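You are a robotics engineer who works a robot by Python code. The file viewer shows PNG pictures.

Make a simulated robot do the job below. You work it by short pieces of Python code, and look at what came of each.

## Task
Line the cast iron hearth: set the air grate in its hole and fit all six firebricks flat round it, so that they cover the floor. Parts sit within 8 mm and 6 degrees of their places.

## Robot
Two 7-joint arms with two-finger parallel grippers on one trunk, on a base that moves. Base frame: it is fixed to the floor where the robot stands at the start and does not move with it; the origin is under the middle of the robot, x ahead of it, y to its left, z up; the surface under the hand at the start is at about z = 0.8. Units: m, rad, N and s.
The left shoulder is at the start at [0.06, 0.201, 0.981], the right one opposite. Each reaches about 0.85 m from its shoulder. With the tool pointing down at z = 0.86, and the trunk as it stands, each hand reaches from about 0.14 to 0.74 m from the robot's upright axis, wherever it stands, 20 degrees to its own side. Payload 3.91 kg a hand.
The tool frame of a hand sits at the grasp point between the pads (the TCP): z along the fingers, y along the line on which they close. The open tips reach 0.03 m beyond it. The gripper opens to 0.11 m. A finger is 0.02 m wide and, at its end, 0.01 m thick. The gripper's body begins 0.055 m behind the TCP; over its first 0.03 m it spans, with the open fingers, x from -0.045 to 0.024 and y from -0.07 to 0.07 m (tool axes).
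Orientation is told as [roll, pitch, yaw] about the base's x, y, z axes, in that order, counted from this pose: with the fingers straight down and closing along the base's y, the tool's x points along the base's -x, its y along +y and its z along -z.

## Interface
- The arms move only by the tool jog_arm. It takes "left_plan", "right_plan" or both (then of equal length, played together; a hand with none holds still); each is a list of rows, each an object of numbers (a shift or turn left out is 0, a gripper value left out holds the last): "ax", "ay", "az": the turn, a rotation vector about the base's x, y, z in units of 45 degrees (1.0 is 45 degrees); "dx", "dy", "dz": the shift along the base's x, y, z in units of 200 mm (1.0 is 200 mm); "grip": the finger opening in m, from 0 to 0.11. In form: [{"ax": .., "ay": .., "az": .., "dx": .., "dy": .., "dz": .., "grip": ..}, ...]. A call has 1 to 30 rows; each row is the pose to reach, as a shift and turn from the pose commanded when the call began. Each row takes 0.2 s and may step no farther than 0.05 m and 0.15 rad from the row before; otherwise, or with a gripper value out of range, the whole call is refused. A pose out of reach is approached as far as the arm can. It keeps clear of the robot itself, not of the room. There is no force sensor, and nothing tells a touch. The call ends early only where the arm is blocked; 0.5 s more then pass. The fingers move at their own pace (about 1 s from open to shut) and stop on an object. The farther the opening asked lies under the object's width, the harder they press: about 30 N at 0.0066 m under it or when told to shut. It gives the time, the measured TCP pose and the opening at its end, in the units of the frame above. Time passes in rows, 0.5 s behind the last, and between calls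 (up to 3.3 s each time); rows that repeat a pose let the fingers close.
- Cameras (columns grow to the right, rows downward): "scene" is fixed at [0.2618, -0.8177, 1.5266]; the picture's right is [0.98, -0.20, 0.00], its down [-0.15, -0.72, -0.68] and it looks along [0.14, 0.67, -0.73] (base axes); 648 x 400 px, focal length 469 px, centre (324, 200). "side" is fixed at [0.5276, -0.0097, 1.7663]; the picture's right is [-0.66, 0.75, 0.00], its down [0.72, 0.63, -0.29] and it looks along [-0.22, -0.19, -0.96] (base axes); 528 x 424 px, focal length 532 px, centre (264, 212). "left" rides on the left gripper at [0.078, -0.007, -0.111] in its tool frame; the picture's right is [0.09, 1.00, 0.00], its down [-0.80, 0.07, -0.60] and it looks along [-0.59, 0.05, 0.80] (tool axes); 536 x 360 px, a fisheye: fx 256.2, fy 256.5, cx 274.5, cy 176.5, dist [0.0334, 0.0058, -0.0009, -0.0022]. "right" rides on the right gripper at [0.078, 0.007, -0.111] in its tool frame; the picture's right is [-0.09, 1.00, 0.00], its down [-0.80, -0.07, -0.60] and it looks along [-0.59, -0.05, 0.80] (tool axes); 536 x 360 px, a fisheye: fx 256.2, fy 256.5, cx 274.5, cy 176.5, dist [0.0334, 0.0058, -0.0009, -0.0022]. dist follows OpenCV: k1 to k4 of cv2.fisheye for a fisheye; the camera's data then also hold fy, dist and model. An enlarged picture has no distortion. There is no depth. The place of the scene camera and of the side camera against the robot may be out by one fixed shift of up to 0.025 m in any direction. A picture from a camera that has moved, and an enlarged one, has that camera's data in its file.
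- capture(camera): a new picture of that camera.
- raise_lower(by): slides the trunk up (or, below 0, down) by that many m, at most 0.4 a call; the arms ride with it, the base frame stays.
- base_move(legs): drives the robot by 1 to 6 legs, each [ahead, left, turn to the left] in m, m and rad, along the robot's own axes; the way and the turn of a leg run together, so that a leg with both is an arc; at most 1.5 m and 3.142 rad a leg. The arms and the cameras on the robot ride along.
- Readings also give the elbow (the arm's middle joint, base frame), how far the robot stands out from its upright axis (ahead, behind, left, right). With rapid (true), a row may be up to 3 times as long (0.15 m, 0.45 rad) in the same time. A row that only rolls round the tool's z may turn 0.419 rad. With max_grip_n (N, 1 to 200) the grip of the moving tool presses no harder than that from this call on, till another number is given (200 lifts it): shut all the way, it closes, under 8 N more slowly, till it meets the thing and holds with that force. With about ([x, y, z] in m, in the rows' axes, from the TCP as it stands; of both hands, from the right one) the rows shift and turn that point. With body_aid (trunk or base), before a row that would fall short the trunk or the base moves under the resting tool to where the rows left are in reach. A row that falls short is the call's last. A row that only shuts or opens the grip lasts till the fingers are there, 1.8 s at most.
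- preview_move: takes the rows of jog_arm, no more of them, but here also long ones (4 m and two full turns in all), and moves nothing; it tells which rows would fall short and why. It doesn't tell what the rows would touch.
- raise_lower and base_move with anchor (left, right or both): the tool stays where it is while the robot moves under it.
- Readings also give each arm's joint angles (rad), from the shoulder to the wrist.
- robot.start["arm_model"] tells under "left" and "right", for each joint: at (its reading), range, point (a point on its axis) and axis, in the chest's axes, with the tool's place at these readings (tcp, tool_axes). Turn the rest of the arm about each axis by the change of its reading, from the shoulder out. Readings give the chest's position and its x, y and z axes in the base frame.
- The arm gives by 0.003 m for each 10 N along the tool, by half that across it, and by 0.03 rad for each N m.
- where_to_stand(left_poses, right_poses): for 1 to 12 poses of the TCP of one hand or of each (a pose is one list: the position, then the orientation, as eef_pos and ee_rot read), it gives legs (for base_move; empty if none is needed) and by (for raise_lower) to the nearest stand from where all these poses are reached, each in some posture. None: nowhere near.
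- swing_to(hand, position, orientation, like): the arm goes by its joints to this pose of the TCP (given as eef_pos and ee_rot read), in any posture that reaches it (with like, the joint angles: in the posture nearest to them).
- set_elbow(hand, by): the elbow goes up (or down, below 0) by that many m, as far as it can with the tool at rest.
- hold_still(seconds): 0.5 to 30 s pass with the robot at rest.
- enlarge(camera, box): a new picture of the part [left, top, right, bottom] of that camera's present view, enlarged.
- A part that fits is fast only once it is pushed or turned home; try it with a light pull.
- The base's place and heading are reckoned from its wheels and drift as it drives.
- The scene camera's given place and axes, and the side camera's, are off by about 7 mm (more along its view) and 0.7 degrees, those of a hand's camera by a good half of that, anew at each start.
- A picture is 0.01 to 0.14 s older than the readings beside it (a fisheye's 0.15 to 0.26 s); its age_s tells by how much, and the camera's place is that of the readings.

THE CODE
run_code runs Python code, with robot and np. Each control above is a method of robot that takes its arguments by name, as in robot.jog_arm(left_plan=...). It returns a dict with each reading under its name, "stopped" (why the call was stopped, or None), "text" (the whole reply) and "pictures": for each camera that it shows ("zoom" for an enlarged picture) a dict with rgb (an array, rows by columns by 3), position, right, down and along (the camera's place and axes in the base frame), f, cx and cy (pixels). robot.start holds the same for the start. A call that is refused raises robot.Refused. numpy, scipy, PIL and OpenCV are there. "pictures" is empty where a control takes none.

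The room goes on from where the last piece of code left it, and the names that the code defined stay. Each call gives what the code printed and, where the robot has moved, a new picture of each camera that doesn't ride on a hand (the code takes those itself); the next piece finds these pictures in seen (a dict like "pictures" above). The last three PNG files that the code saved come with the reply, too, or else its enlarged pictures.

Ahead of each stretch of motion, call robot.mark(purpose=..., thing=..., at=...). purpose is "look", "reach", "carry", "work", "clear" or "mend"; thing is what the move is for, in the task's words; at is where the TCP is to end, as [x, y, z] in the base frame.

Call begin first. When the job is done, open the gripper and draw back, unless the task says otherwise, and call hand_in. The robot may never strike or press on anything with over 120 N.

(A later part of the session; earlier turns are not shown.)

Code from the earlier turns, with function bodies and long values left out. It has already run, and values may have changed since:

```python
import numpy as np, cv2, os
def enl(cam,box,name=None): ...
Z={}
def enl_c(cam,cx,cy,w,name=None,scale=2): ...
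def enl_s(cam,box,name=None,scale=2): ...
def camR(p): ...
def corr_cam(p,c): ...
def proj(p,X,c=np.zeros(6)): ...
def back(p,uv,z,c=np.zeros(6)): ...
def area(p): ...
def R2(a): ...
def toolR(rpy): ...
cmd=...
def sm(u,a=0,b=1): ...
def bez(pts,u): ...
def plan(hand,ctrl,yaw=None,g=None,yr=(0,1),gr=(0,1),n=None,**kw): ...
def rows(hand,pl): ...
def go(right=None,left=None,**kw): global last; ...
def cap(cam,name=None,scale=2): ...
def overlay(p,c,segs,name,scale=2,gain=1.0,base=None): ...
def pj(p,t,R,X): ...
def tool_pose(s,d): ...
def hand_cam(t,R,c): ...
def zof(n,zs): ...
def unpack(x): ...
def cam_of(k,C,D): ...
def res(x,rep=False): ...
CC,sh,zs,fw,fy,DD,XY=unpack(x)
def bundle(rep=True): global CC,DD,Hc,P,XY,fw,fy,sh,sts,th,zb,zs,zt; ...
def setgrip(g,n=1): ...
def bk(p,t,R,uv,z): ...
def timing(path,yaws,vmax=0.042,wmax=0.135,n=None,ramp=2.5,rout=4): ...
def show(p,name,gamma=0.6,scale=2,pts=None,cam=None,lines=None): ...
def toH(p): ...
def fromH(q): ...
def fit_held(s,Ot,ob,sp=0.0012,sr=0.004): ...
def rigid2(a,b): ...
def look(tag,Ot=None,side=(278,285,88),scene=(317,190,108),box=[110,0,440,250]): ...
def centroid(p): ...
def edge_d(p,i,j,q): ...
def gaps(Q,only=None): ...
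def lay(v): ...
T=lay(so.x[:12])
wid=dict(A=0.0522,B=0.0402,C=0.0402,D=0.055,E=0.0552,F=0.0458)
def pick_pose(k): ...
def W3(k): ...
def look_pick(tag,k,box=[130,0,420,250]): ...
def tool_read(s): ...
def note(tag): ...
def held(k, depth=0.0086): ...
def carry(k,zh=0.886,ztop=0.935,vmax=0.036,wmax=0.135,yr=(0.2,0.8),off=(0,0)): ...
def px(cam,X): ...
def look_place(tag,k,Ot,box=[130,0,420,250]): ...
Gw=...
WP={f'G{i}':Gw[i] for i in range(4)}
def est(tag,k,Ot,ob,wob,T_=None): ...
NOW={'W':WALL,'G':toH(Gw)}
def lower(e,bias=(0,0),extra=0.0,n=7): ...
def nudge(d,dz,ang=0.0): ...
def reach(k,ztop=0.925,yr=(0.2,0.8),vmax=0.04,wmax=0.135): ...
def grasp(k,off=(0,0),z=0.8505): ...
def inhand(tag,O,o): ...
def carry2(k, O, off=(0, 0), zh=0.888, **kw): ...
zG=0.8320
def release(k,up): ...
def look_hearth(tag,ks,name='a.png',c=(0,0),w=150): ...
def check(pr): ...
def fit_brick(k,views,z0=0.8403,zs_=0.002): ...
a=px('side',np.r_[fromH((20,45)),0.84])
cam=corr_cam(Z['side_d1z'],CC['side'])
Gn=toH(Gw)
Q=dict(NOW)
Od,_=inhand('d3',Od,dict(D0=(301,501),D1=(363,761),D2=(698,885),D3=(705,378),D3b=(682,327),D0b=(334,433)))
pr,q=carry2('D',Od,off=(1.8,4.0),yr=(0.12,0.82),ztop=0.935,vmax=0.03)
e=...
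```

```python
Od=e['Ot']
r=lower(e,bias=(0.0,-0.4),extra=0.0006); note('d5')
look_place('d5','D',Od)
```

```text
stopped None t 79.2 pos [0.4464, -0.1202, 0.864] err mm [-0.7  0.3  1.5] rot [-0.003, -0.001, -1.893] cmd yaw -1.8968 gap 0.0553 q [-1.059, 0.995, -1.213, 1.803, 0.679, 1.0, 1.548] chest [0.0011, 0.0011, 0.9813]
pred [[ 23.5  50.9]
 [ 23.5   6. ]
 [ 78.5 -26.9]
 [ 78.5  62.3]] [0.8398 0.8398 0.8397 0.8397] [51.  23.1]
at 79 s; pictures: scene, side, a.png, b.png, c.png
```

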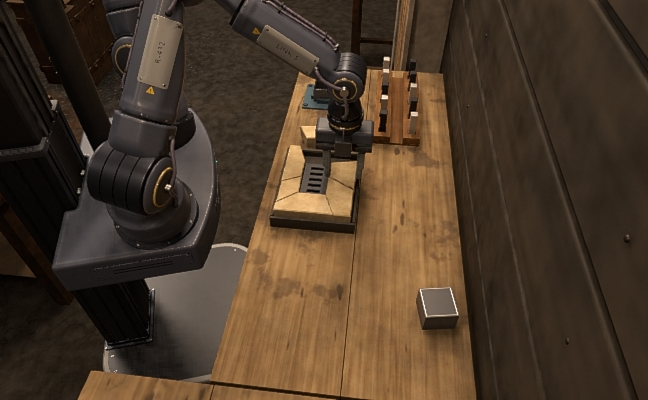

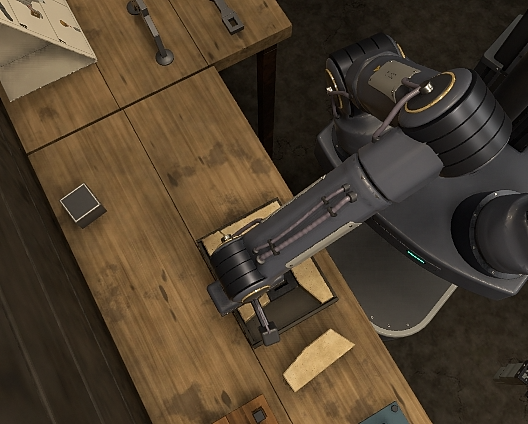

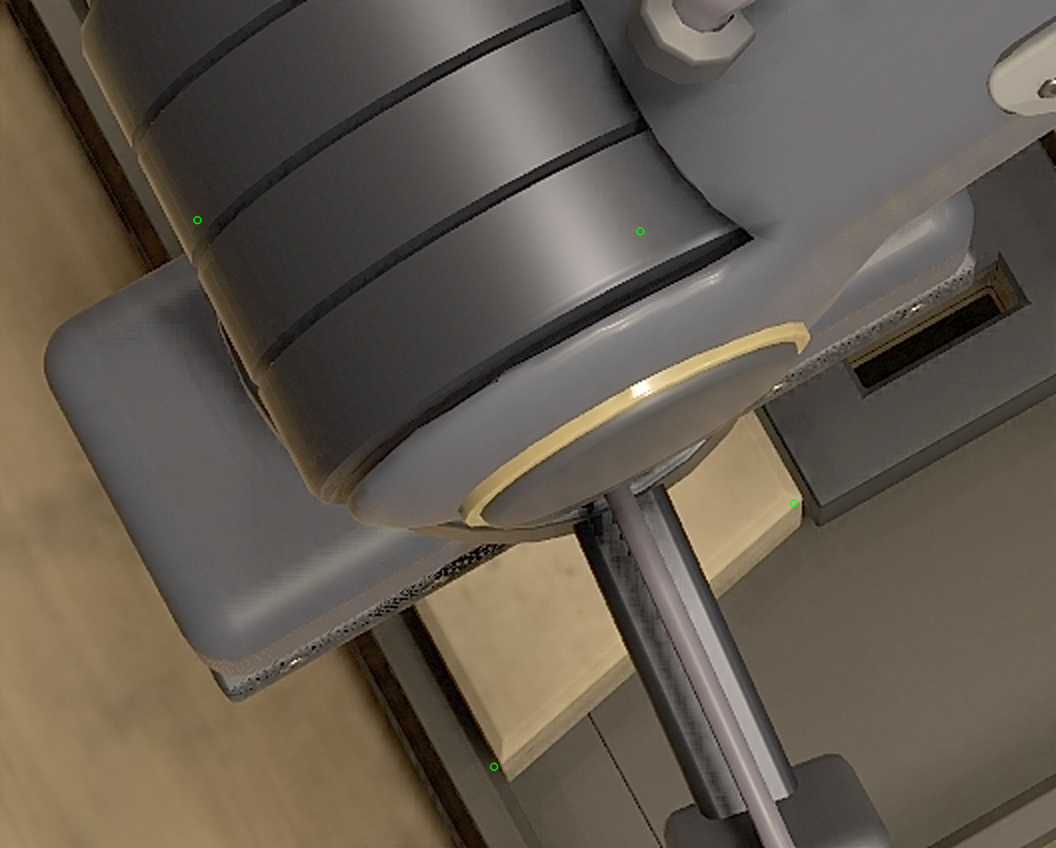

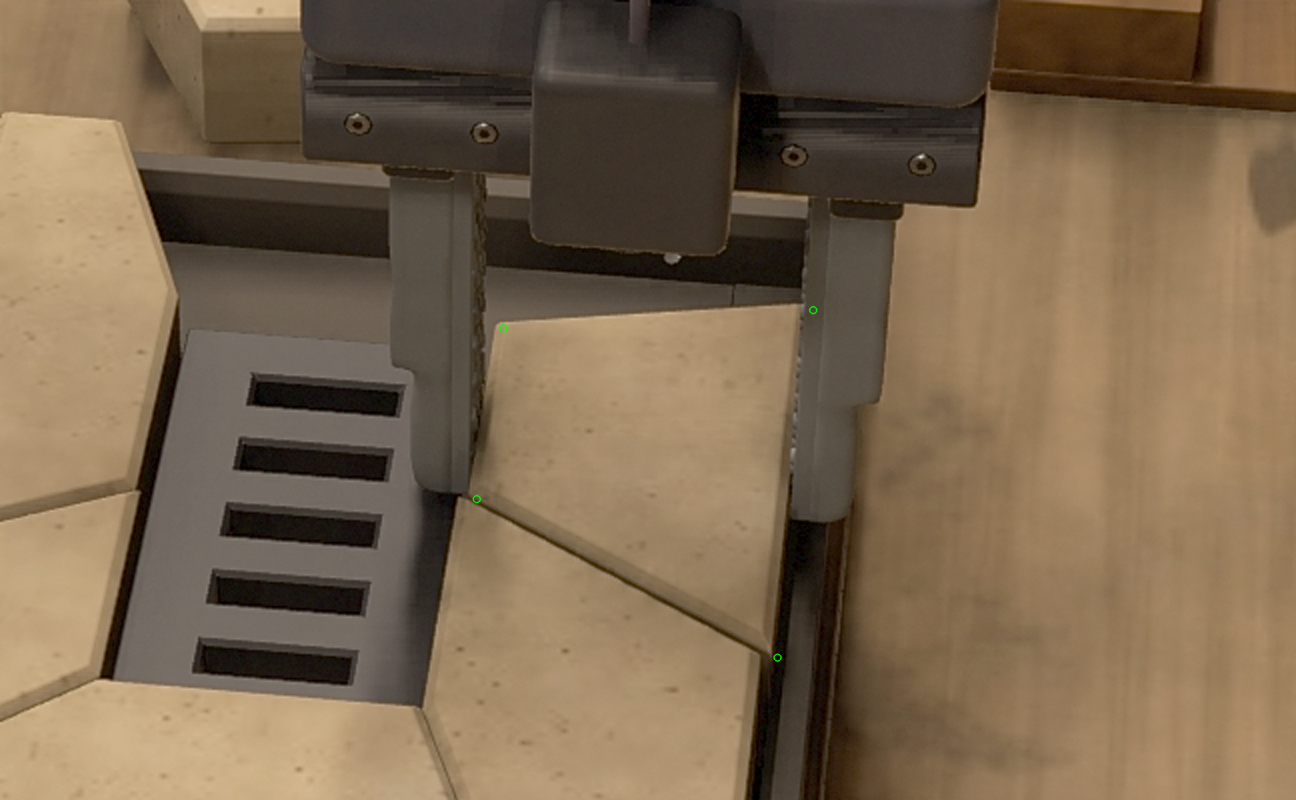

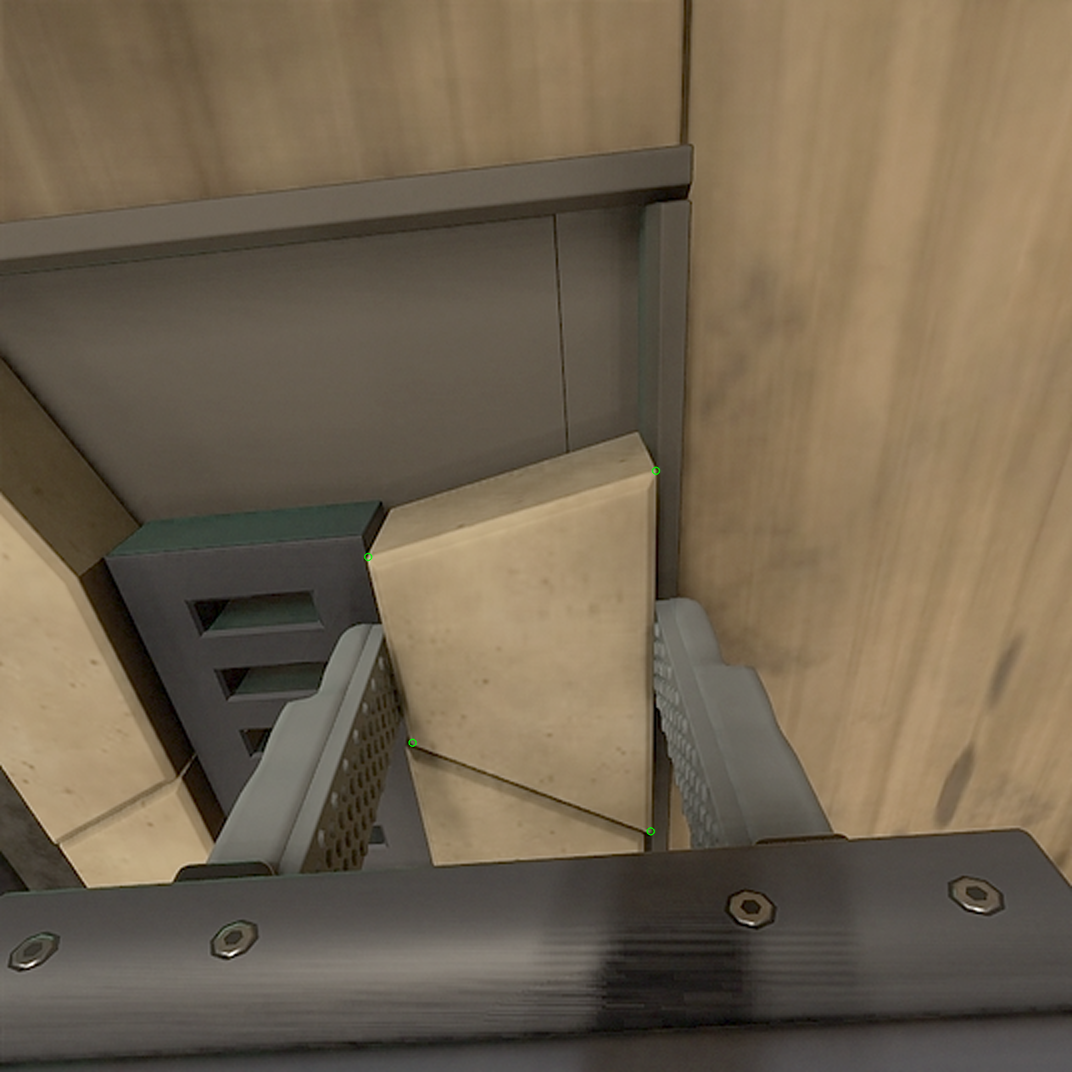

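```python
e=est('d5','D',Od,{'side':dict(D0=(802,499),D0b=(801,526),D3=(504,761),D3b=(511,782)),'scene':dict(D0=(497,323),D1=(470,494),D2=(771,653)),'right':dict(D0=(368,557),D1=(412,744),D2=(651,832),D3=(656,470),D3b=(638,432),D0b=(391,507))},dict(G3=(107,557),G2=(362,535),o2=(693,144)))
print(e['d'],e['drop'],e['tipgap'])
assert e['drop']<0.0015
c=cmd['right']; p0=c['p']+[-0.0003,0,0.0003]
robot.mark(purpose='clear',thing='firebrick',at=[float(p0[0]),float(p0[1]),0.90])
r=go(right=[(p0,c['yaw'],0.0),(p0,c['yaw'],wid['D']+0.010)])
pr,pw=reach('F',yr=(0.15,0.86),vmax=0.035)
check(pr); print(robot.preview_move(right_plan=rows('right',pr))['text'])
robot.mark(purpose='reach',thing='firebrick',at=[float(pw[0]),float(pw[1]),0.851])
r=go(right=pr); note('f1')
look_pick('f1','F')
look_hearth('f1','ABCED',c=(10,55),w=116)
```

```text
tool d [-1.1  0.5  1.   3.3 -0.3  2.1] in hand [ 0.  -0.   0.  -0.4  1.6 -0. ]
res [ 1.  0.  1. -1. -1.  2. -1. -0. -0. -1.  0.  0.  0. -0. -0. -0.  0. -2.
 -0. -1. -0.  1.  0.  0.  0.  2. -1. -0.  1.  2. -0. -1.]
tool-cmd mm [-1.4  0.7  1.7] tip z 0.8342 bottom z [0.8134 0.8132 0.8129 0.8133]
need turn deg -0.13 shift in hearth mm [-1.11  0.91]
{'D23-W': [0.1, 0.3], 'D01-G': [2.5, 2.3], 'D12-E': [1.1, 1.3]}
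[-0.00076163  0.00121591] 0.0003325066248781594 0.0022324523616331637
stopped None t 80.1 pos [0.4465, -0.1203, 0.8637] err mm [-0.3  0.2  0.9] rot [-0.003, -0.001, -1.893] cmd yaw -1.8968 gap 0.0652 q [-1.061, 0.995, -1.213, 1.805, 0.677, 1.0, 1.548] chest [0.0016, 0.0011, 0.9811]
18 max step [0.022 0.132]
[ 0.447 -0.12   0.867] -108.7 0.065
[ 0.447 -0.119  0.889] -108.7 0.065
[ 0.447 -0.113  0.906] -103.6 0.065
[ 0.446 -0.105  0.914] -96.0 0.065
[0.443 0.008 0.928] -35.3 0.067
[0.442 0.019 0.923] -27.8 0.068
[0.442 0.027 0.917] -20.2 0.068
[0.442 0.032 0.91 ] -13.0 0.068
[0.442 0.036 0.893] -11.4 0.068
[0.442 0.037 0.882] -11.4 0.068
[0.442 0.037 0.88 ] -11.4 0.068
every row is in reach
stopped None t 84.0 pos [0.4395, 0.0403, 0.8822] err mm [-2.4  3.6  2.2] rot [-0.005, 0.002, -0.197] cmd yaw -0.1988 gap 0.0682 q [-1.1, 0.944, -0.773, 1.569, 0.351, 1.023, 0.499] chest [0.0015, 0.0014, 0.981]
at 84 s; pictures: scene, side, b.png, c.png, a.png
```

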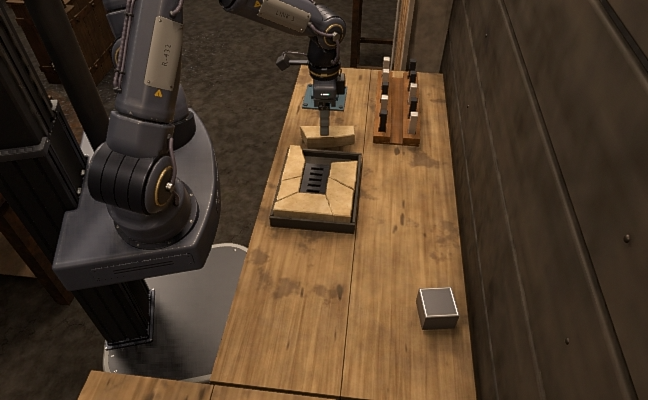

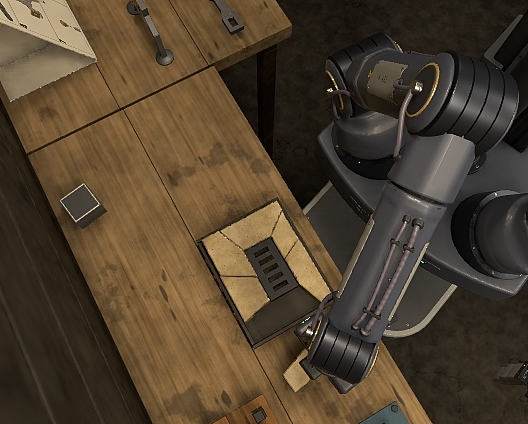

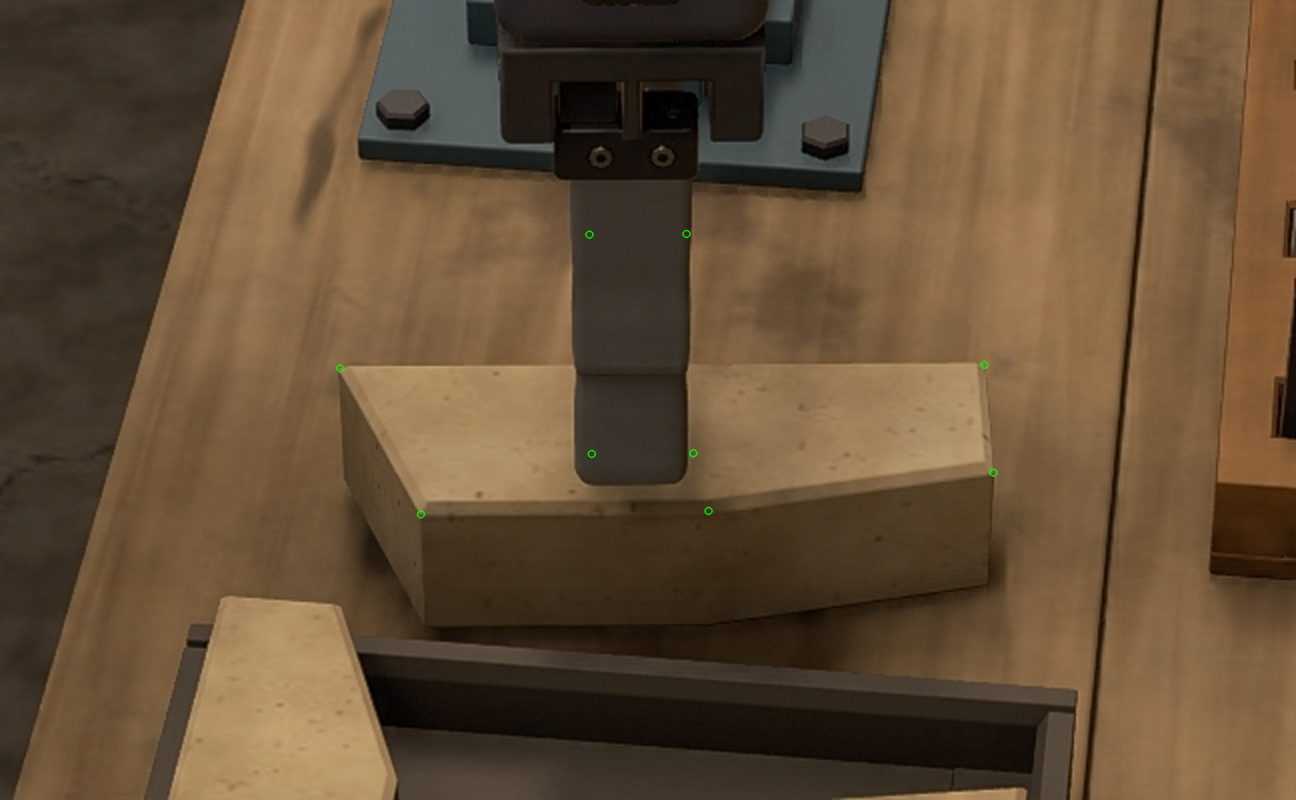

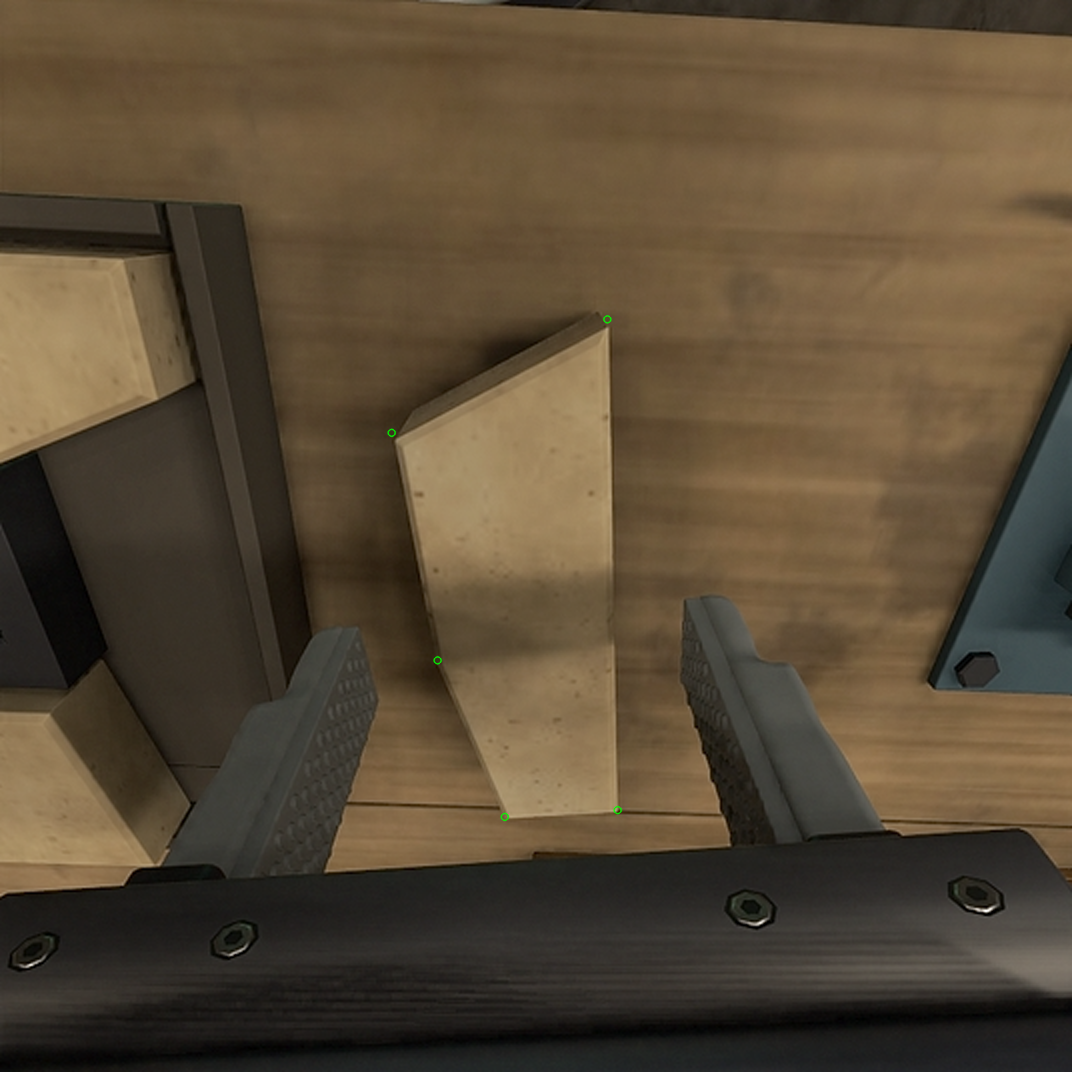

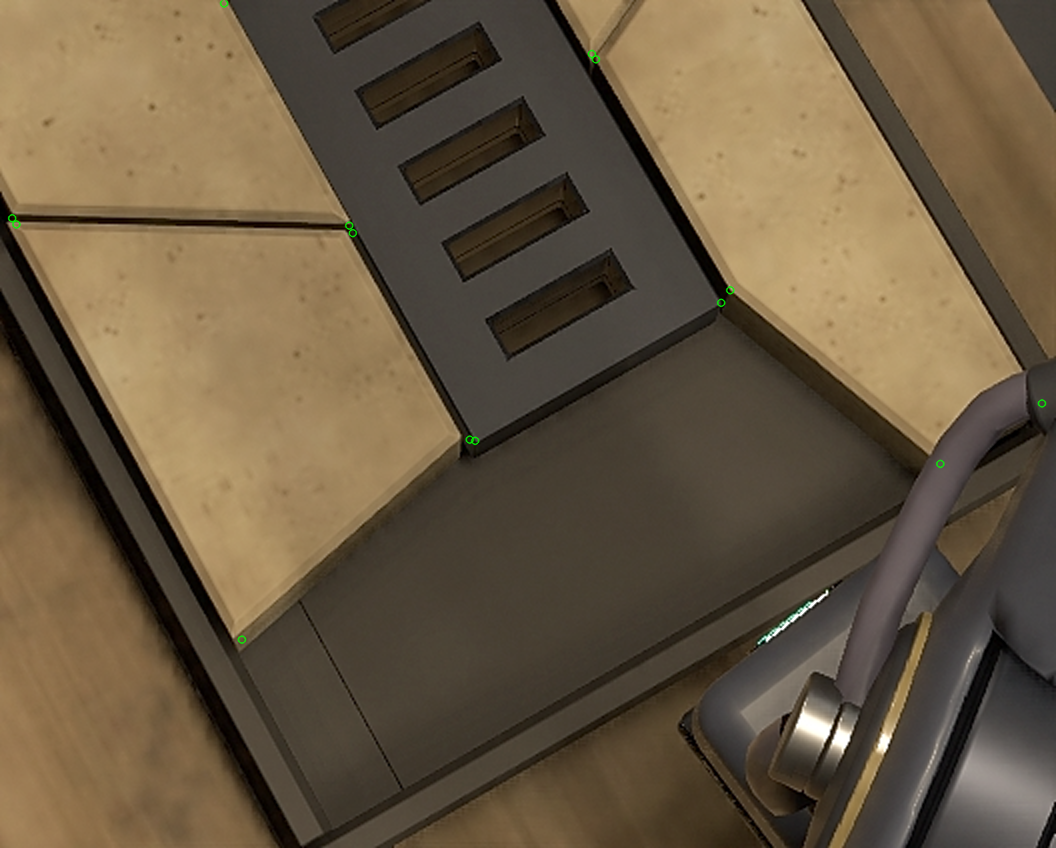

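```python
fit_brick('D',{'side_f1':dict(D0=(462,438),D3=(235,637),D1=(347,231),D2=(9,222))},zs_=0.0001)
Q=dict(NOW); Q['F']=T['F']; print({a:b.round(1).tolist() for a,b in gaps(Q,'F').items()})
Of=grasp('F',off=(0.002,-0.0007),z=0.8512)
```

```text
D off mm [ 0.9 -1. ] deg -0.07 z 0.8403 res [ 1. -0. -0.  0. -1.  0.  1. -0.]
{'D23-W': [0.5, 0.3], 'D01-G': [2.4, 2.1], 'D12-E': [0.9, 0.9]}
{'B23-F': [0.8, 1.0], 'F40-W': [1.6, 1.2], 'F34-W': [1.2, 1.2], 'F12-G': [0.9, 1.6], 'F23-D': [2.6, 2.4]}
stopped None t 86.5 pos [0.4435, 0.0371, 0.8522] err mm [-0.4  1.1  1. ] rot [0.001, 0.003, -0.2] cmd yaw -0.1988 gap 0.0462 q [-1.059, 0.986, -0.74, 1.59, 0.372, 0.948, 0.478] chest [0.0016, 0.0013, 0.9811]
at 87 s; pictures: scene, side, a.png
```

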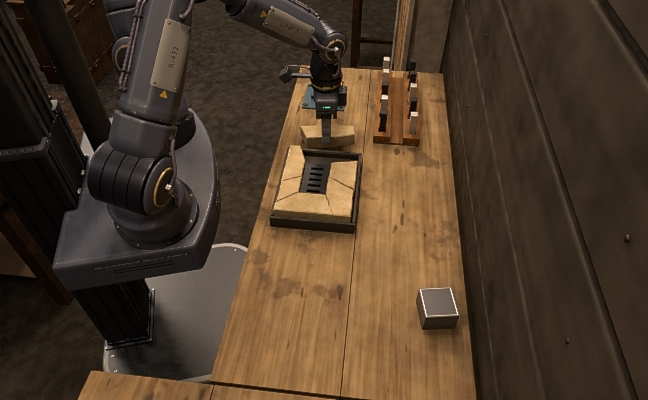

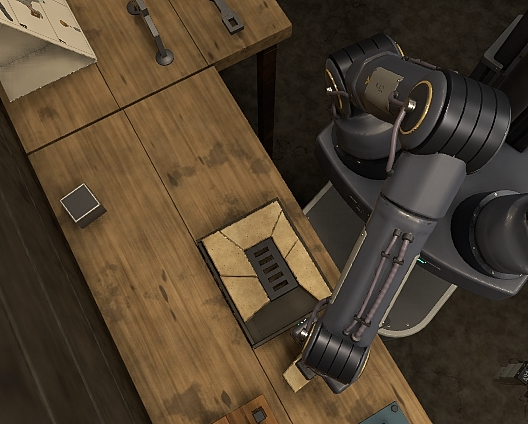

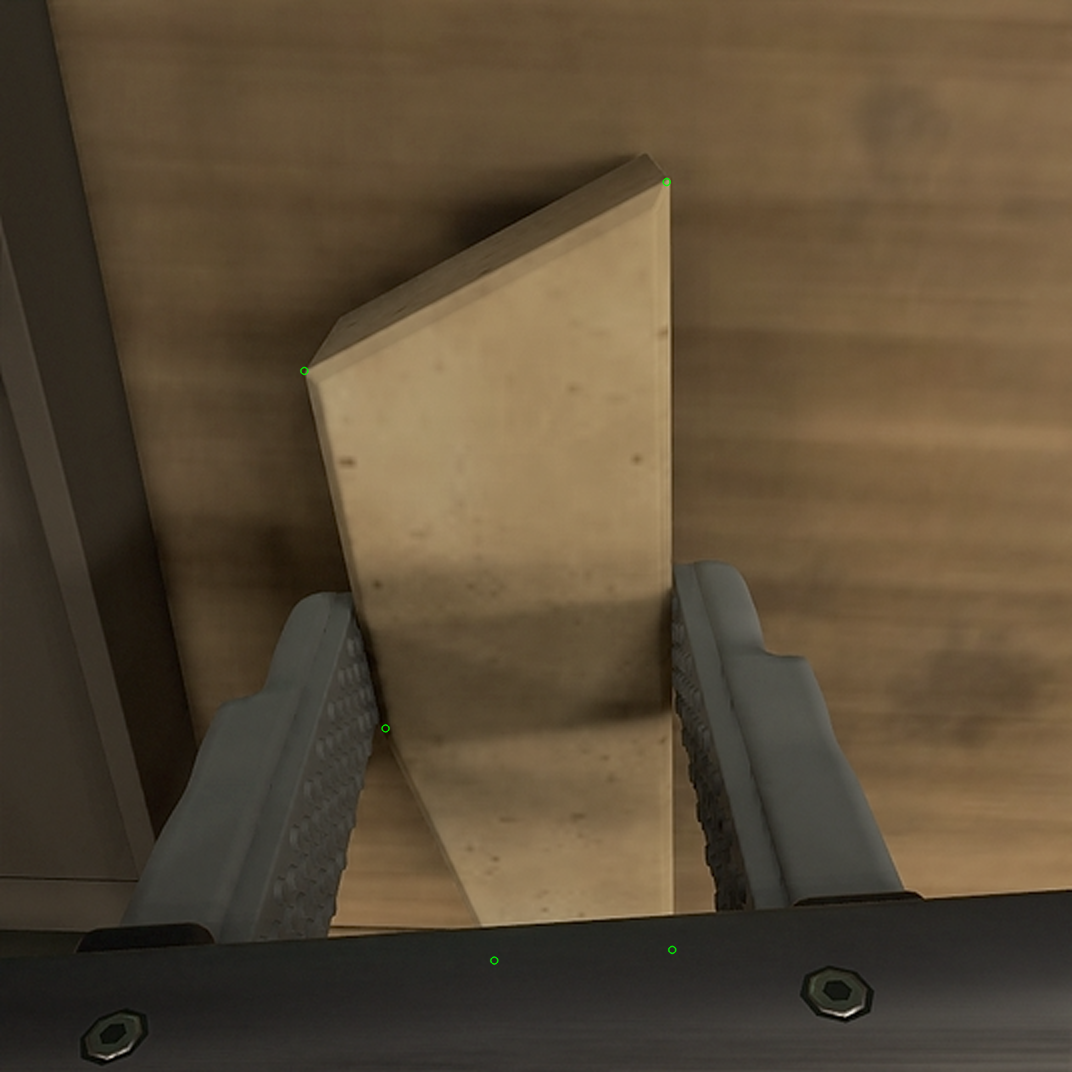

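```python
Of,_=inhand('f3',Of,dict(F0=(669,181),F1=(305,371),F0b=(646,153),F1b=(340,317)))
pr,q=carry2('F',Of,off=(3.8,2.5),yr=(0.2,0.8),ztop=0.91,vmax=0.022)
check(pr)
robot.mark(purpose='carry',thing='firebrick',at=[float(q[0]),float(q[1]),0.864])
r=go(right=pr); note('f4')
look_place('f4','F',Of)
```

```text
in hand [ 0.1  0.2 -0.1 -0.3] [-1. -0.  0. -1.  1.  1. -1.  1.]
11 max step [0.021 0.031]
[0.444 0.036 0.854] -11.4 0.0
[0.444 0.036 0.867] -11.4 0.0
[0.443 0.033 0.887] -11.4 0.0
[0.442 0.023 0.905] -12.3 0.0
[0.439 0.006 0.916] -13.9 0.0
[ 0.435 -0.014  0.92 ] -15.3 0.0
[ 0.432 -0.035  0.918] -16.8 0.0
[ 0.429 -0.052  0.909] -18.6 0.0
[ 0.428 -0.056  0.896] -18.6 0.0
[ 0.428 -0.056  0.889] -18.6 0.0
[ 0.428 -0.056  0.888] -18.6 0.0
stopped None t 89.0 pos [0.4273, -0.0547, 0.8884] err mm [-1.   1.6  0.4] rot [0.0, 0.0, -0.325] cmd yaw -0.3249 gap 0.0462 q [-1.065, 0.782, -0.876, 1.778, 0.3, 0.941, 0.454] chest [0.0022, 0.0016, 0.9816]
pred [[-49.  102.4]
 [-32.2  56.2]
 [ 23.5  56.6]
 [ 79.3  67.8]
 [ 79.3 102. ]] [0.8649 0.8649 0.8649 0.8649 0.8649] [20.2 77. ]
at 89 s; pictures: scene, side, a.png, b.png, c.png
```

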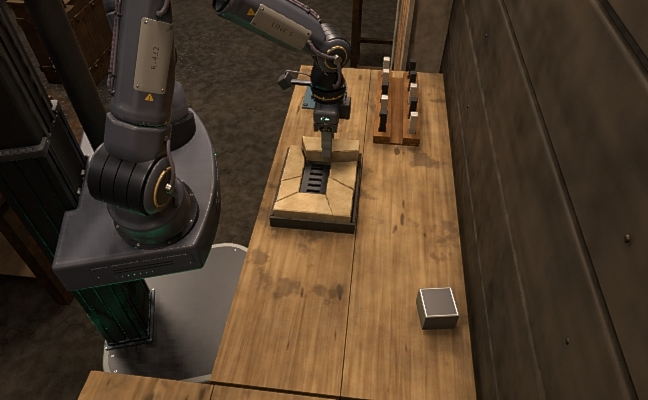

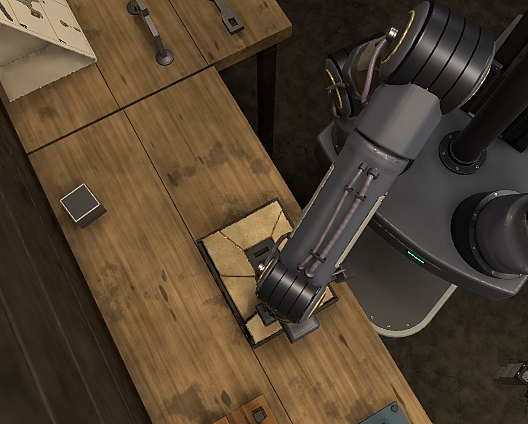

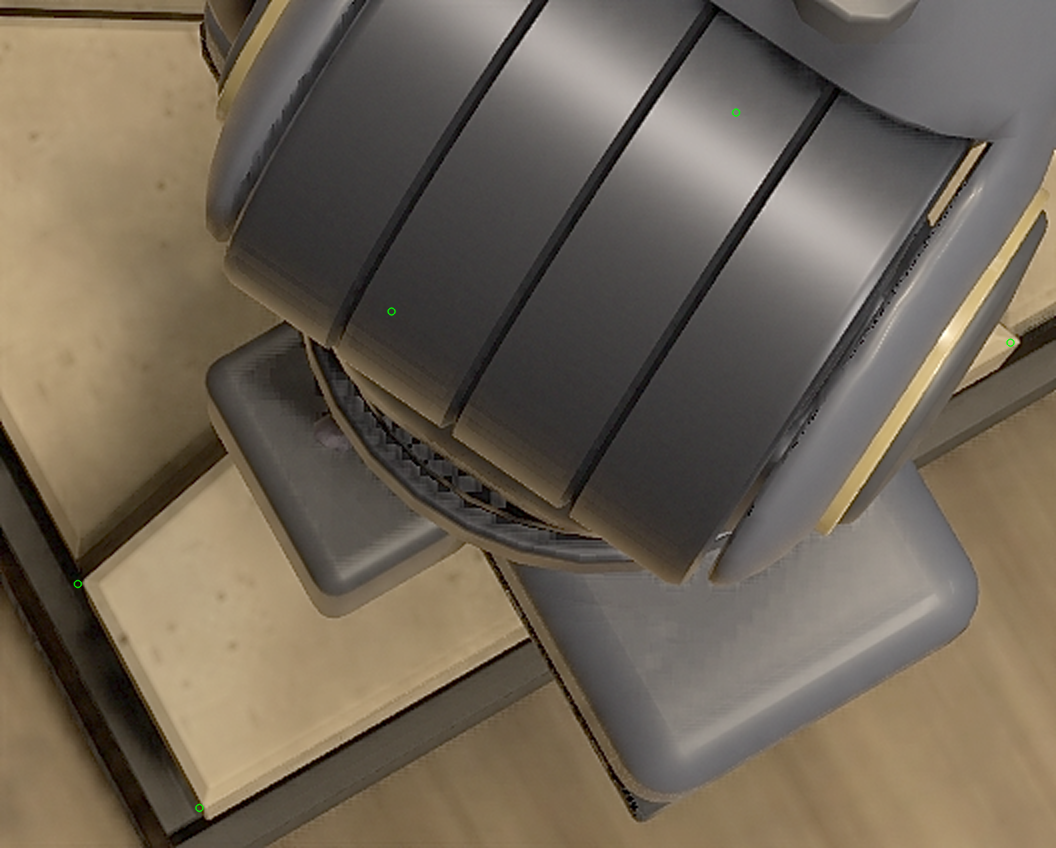

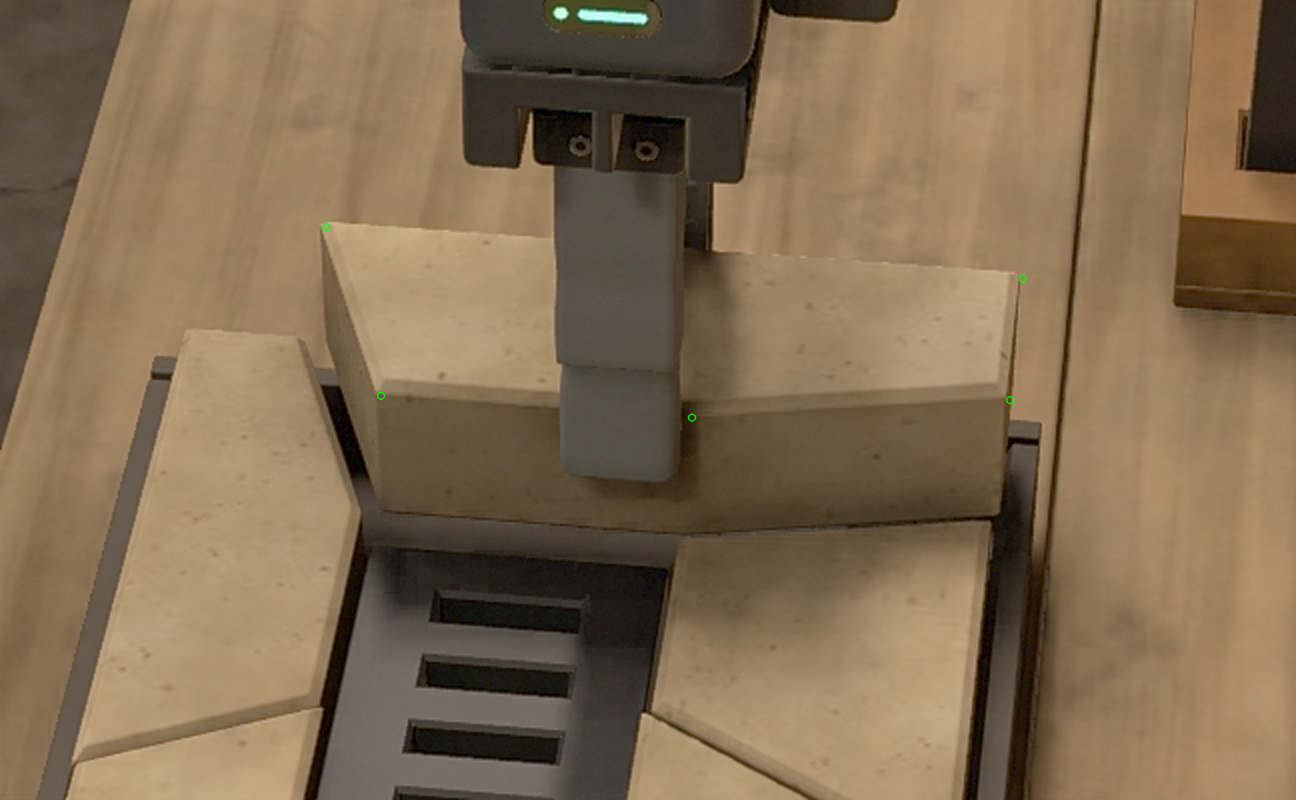

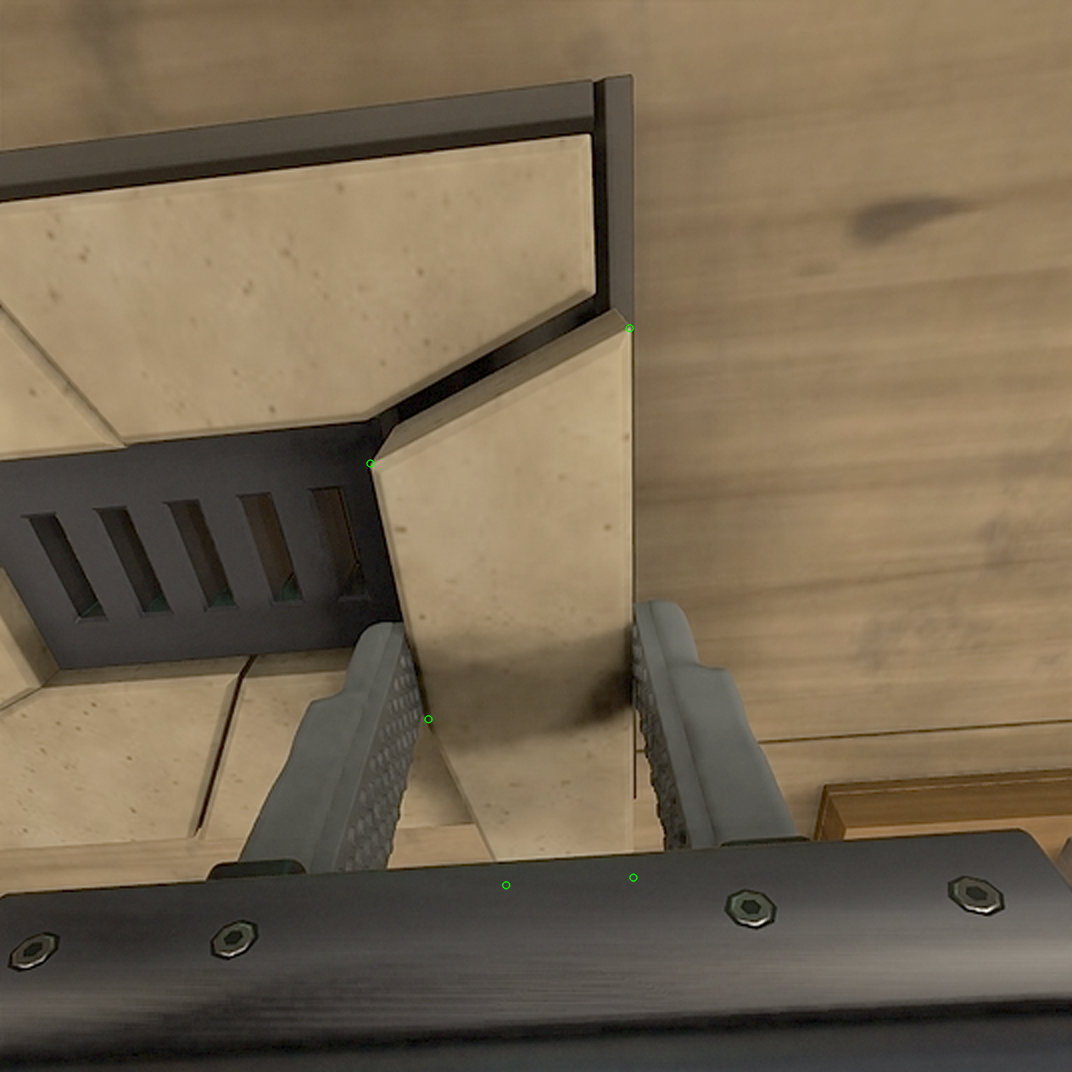

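```python
e=est('f4','F',Of,{'side':dict(F0=(1020,341),F3=(83,582),F4=(205,807),F4b=(207,821)),'scene':dict(F0=(320,225),F1=(377,394),F3=(1007,398),F4=(1020,276),F1b=(382,510),F3b=(1000,515)),'right':dict(F0=(631,328),F1=(371,464),F0b=(615,309))},dict(o3=(633,74),G1=(60,668),B4=(592,134),B3=(597,294)))
print(e['d'],e['drop'],e['tipgap'])
```

```text
tool d [-0.7  0.5  0.1  2.5  0.6  2.8] in hand [-0.1 -0.  -0.  -0.1 -2.   2.2]
res [-4.  0.  0.  1.  0.  0.  1. -2.  2.  0.  0.  0. -1.  0. -1.  0. -0. -0.
 -1. -1. -1.  1. -0. -0.  0.  1.  0. -1.  1.  1. -1. -0.  1. -2.]
tool-cmd mm [-1.1  1.2  0.3] tip z 0.8583 bottom z [0.8376 0.8375 0.8376 0.8376 0.8377]
need turn deg -0.05 shift in hearth mm [-2.38 -3.4 ]
{'B23-F': [4.2, 4.4], 'F40-W': [-1.9, -2.2], 'F34-W': [-1.2, -1.1], 'F12-G': [4.3, 5.0], 'F23-D': [5.5, 5.3]}
[-0.00334689 -0.0024621 ] 0.024719469955497786 0.026343169738688443
at 89 s; pictures: none, as the robot has not moved
```

```python
Of=e['Ot']
r=lower(e,bias=(0.0,0.1),extra=0.0008); note('f5')
look_place('f5','F',Of)
```

```text
stopped None t 90.5 pos [0.4247, -0.058, 0.8644] err mm [-0.2  0.6  1.9] rot [0.002, 0.0, -0.325] cmd yaw -0.3258 gap 0.0462 q [-1.028, 0.81, -0.843, 1.82, 0.323, 0.864, 0.429] chest [0.0023, 0.0018, 0.9816]
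pred [[-50.8  98.9]
 [-34.   52.7]
 [ 21.6  53. ]
 [ 77.4  64.1]
 [ 77.5  98.3]] [0.8401 0.84   0.8401 0.8403 0.8403] [18.3 73.4]
at 91 s; pictures: scene, side, a.png, b.png, c.png
```

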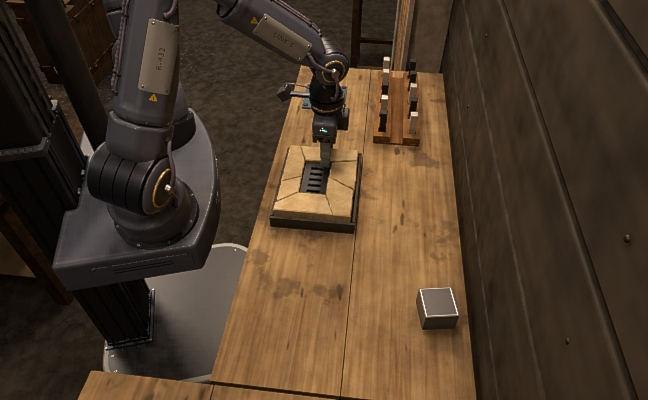

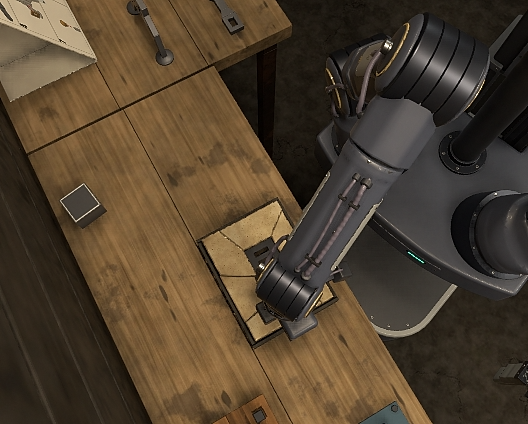

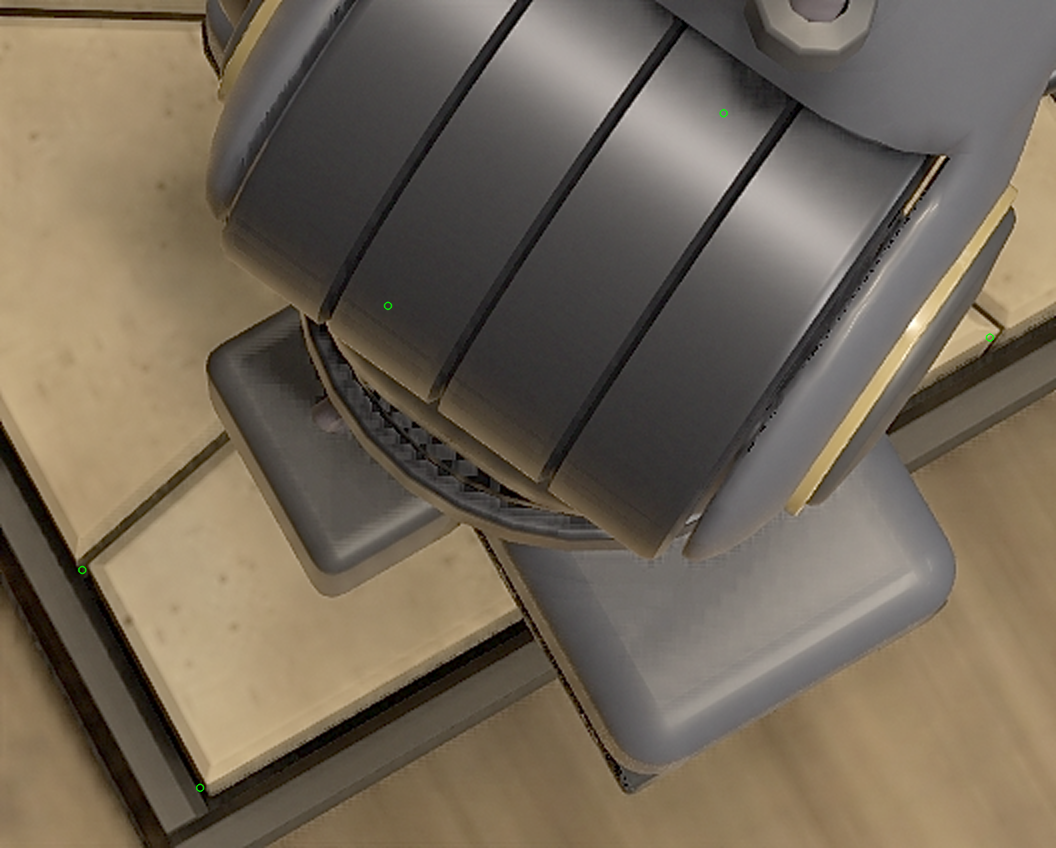

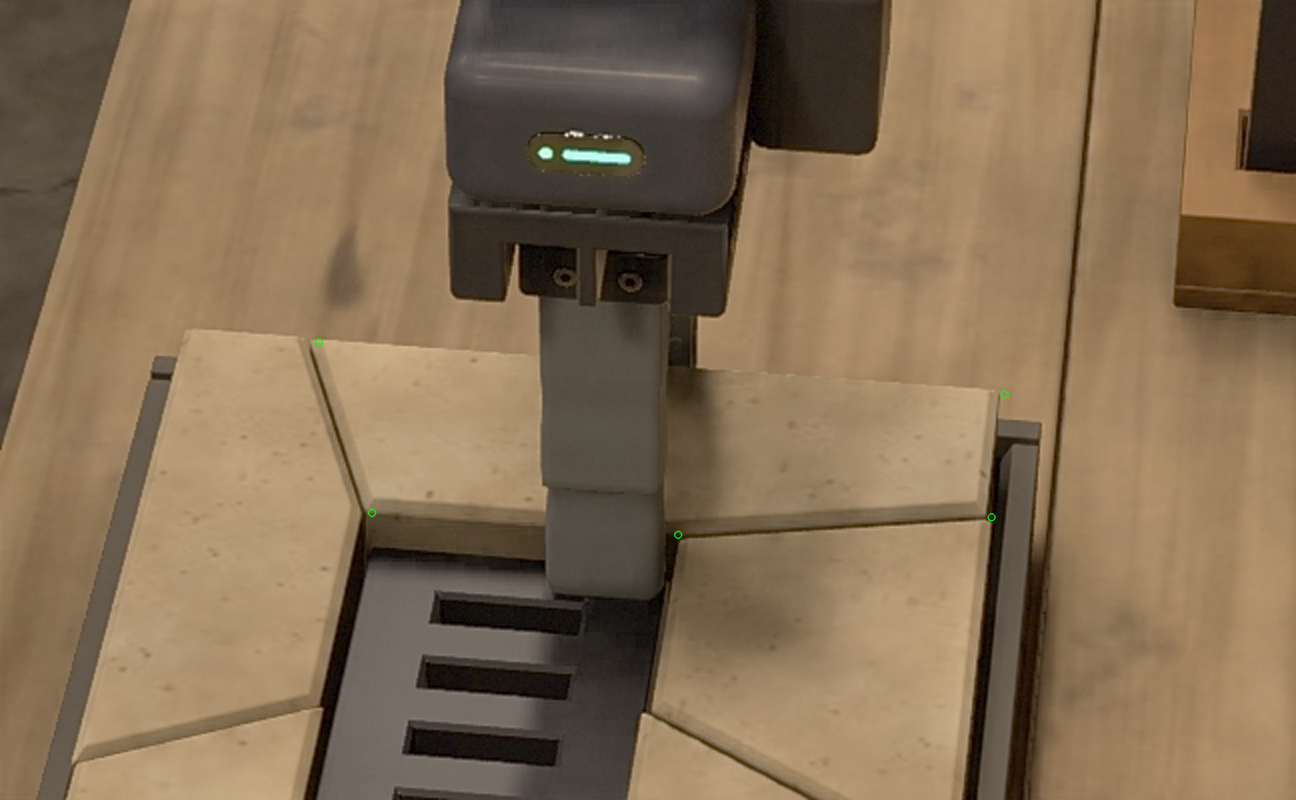

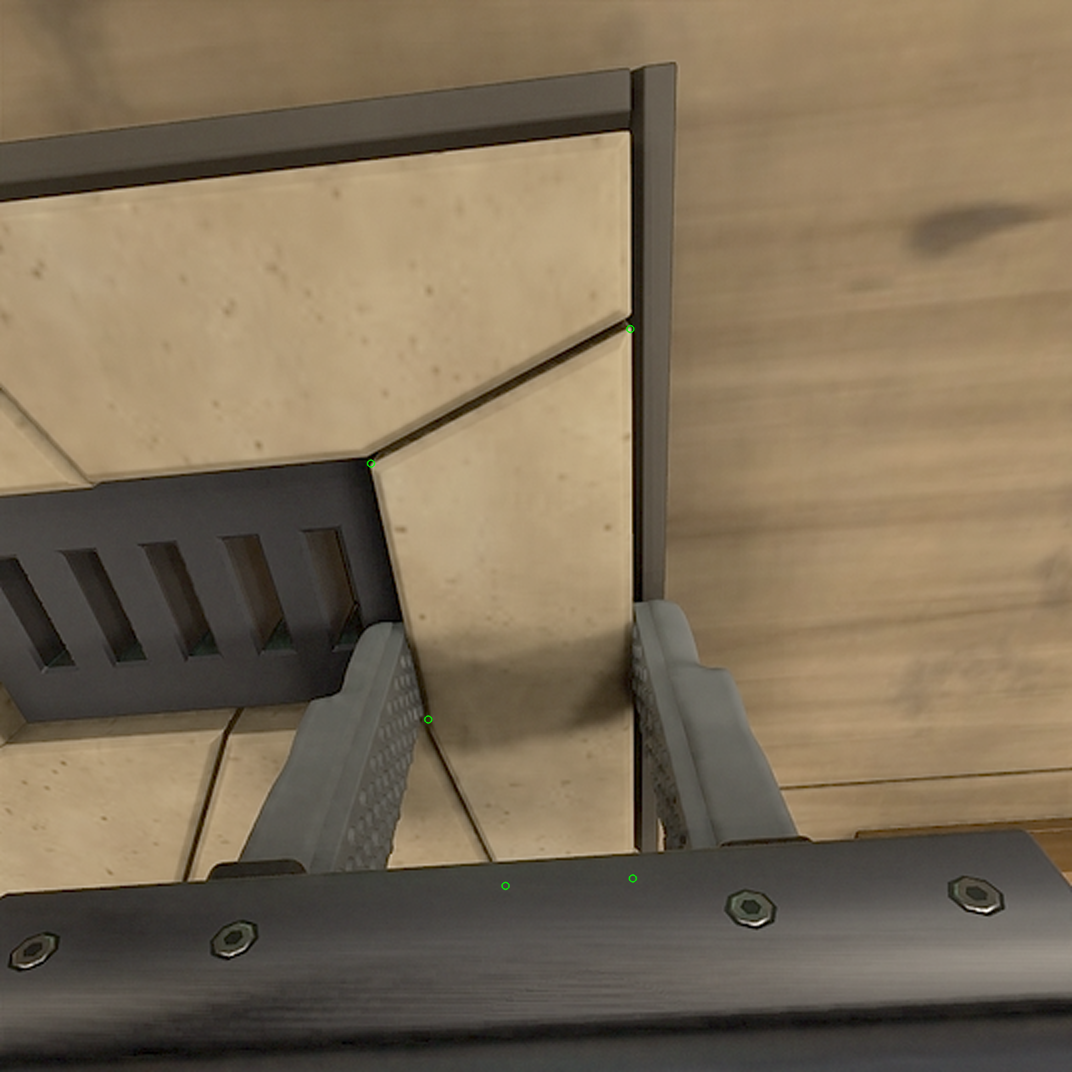

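```python
c=cmd['right']; p0=c['p']+[0,0,0.0005]; end=[0.51,-0.28,1.0]
robot.mark(purpose='clear',thing='firebrick',at=end)
r=go(right=[(p0,c['yaw'],0.0),(p0,c['yaw'],wid['F']+0.010)])
c=cmd['right']['p']
pr=plan('right',[[c[0],c[1],0.95],[c[0],c[1],0.98],end],g=0.11,gr=(0.25,0.8),vmax=0.04)
r=go(right=pr); note('z')
look_hearth('z','ABCEDF',c=(0,0),w=190)
b=px('scene',np.r_[fromH((0,0)),0.83]); Z['scene_z']=enl_c('scene',b[0],b[1],150)
show(Z['scene_z'],'b.png',gamma=0.8,pts=np.concatenate([np.c_[fromH(T[k]),np.full(len(T[k]),0.8403)] for k in 'ABCDEF']),cam=corr_cam(Z['scene_z'],CC['scene']))
```

```text
stopped None t 91.4 pos [0.4234, -0.0593, 0.8633] err mm [-1.5 -0.7  0.3] rot [0.0, 0.001, -0.325] cmd yaw -0.3258 gap 0.056 q [-1.028, 0.81, -0.843, 1.822, 0.321, 0.862, 0.428] chest [0.002, 0.0016, 0.9816]
stopped None t 94.2 pos [0.5096, -0.2795, 1.0007] err mm [-0.4  0.5  0.7] rot [0.003, 0.0, -0.323] cmd yaw -0.3258 gap 0.11 q [-0.607, 0.606, -0.988, 1.346, 0.166, 1.335, 0.028] chest [0.0007, 0.0001, 0.98]
at 94 s; pictures: scene, side, a.png, b.png
```

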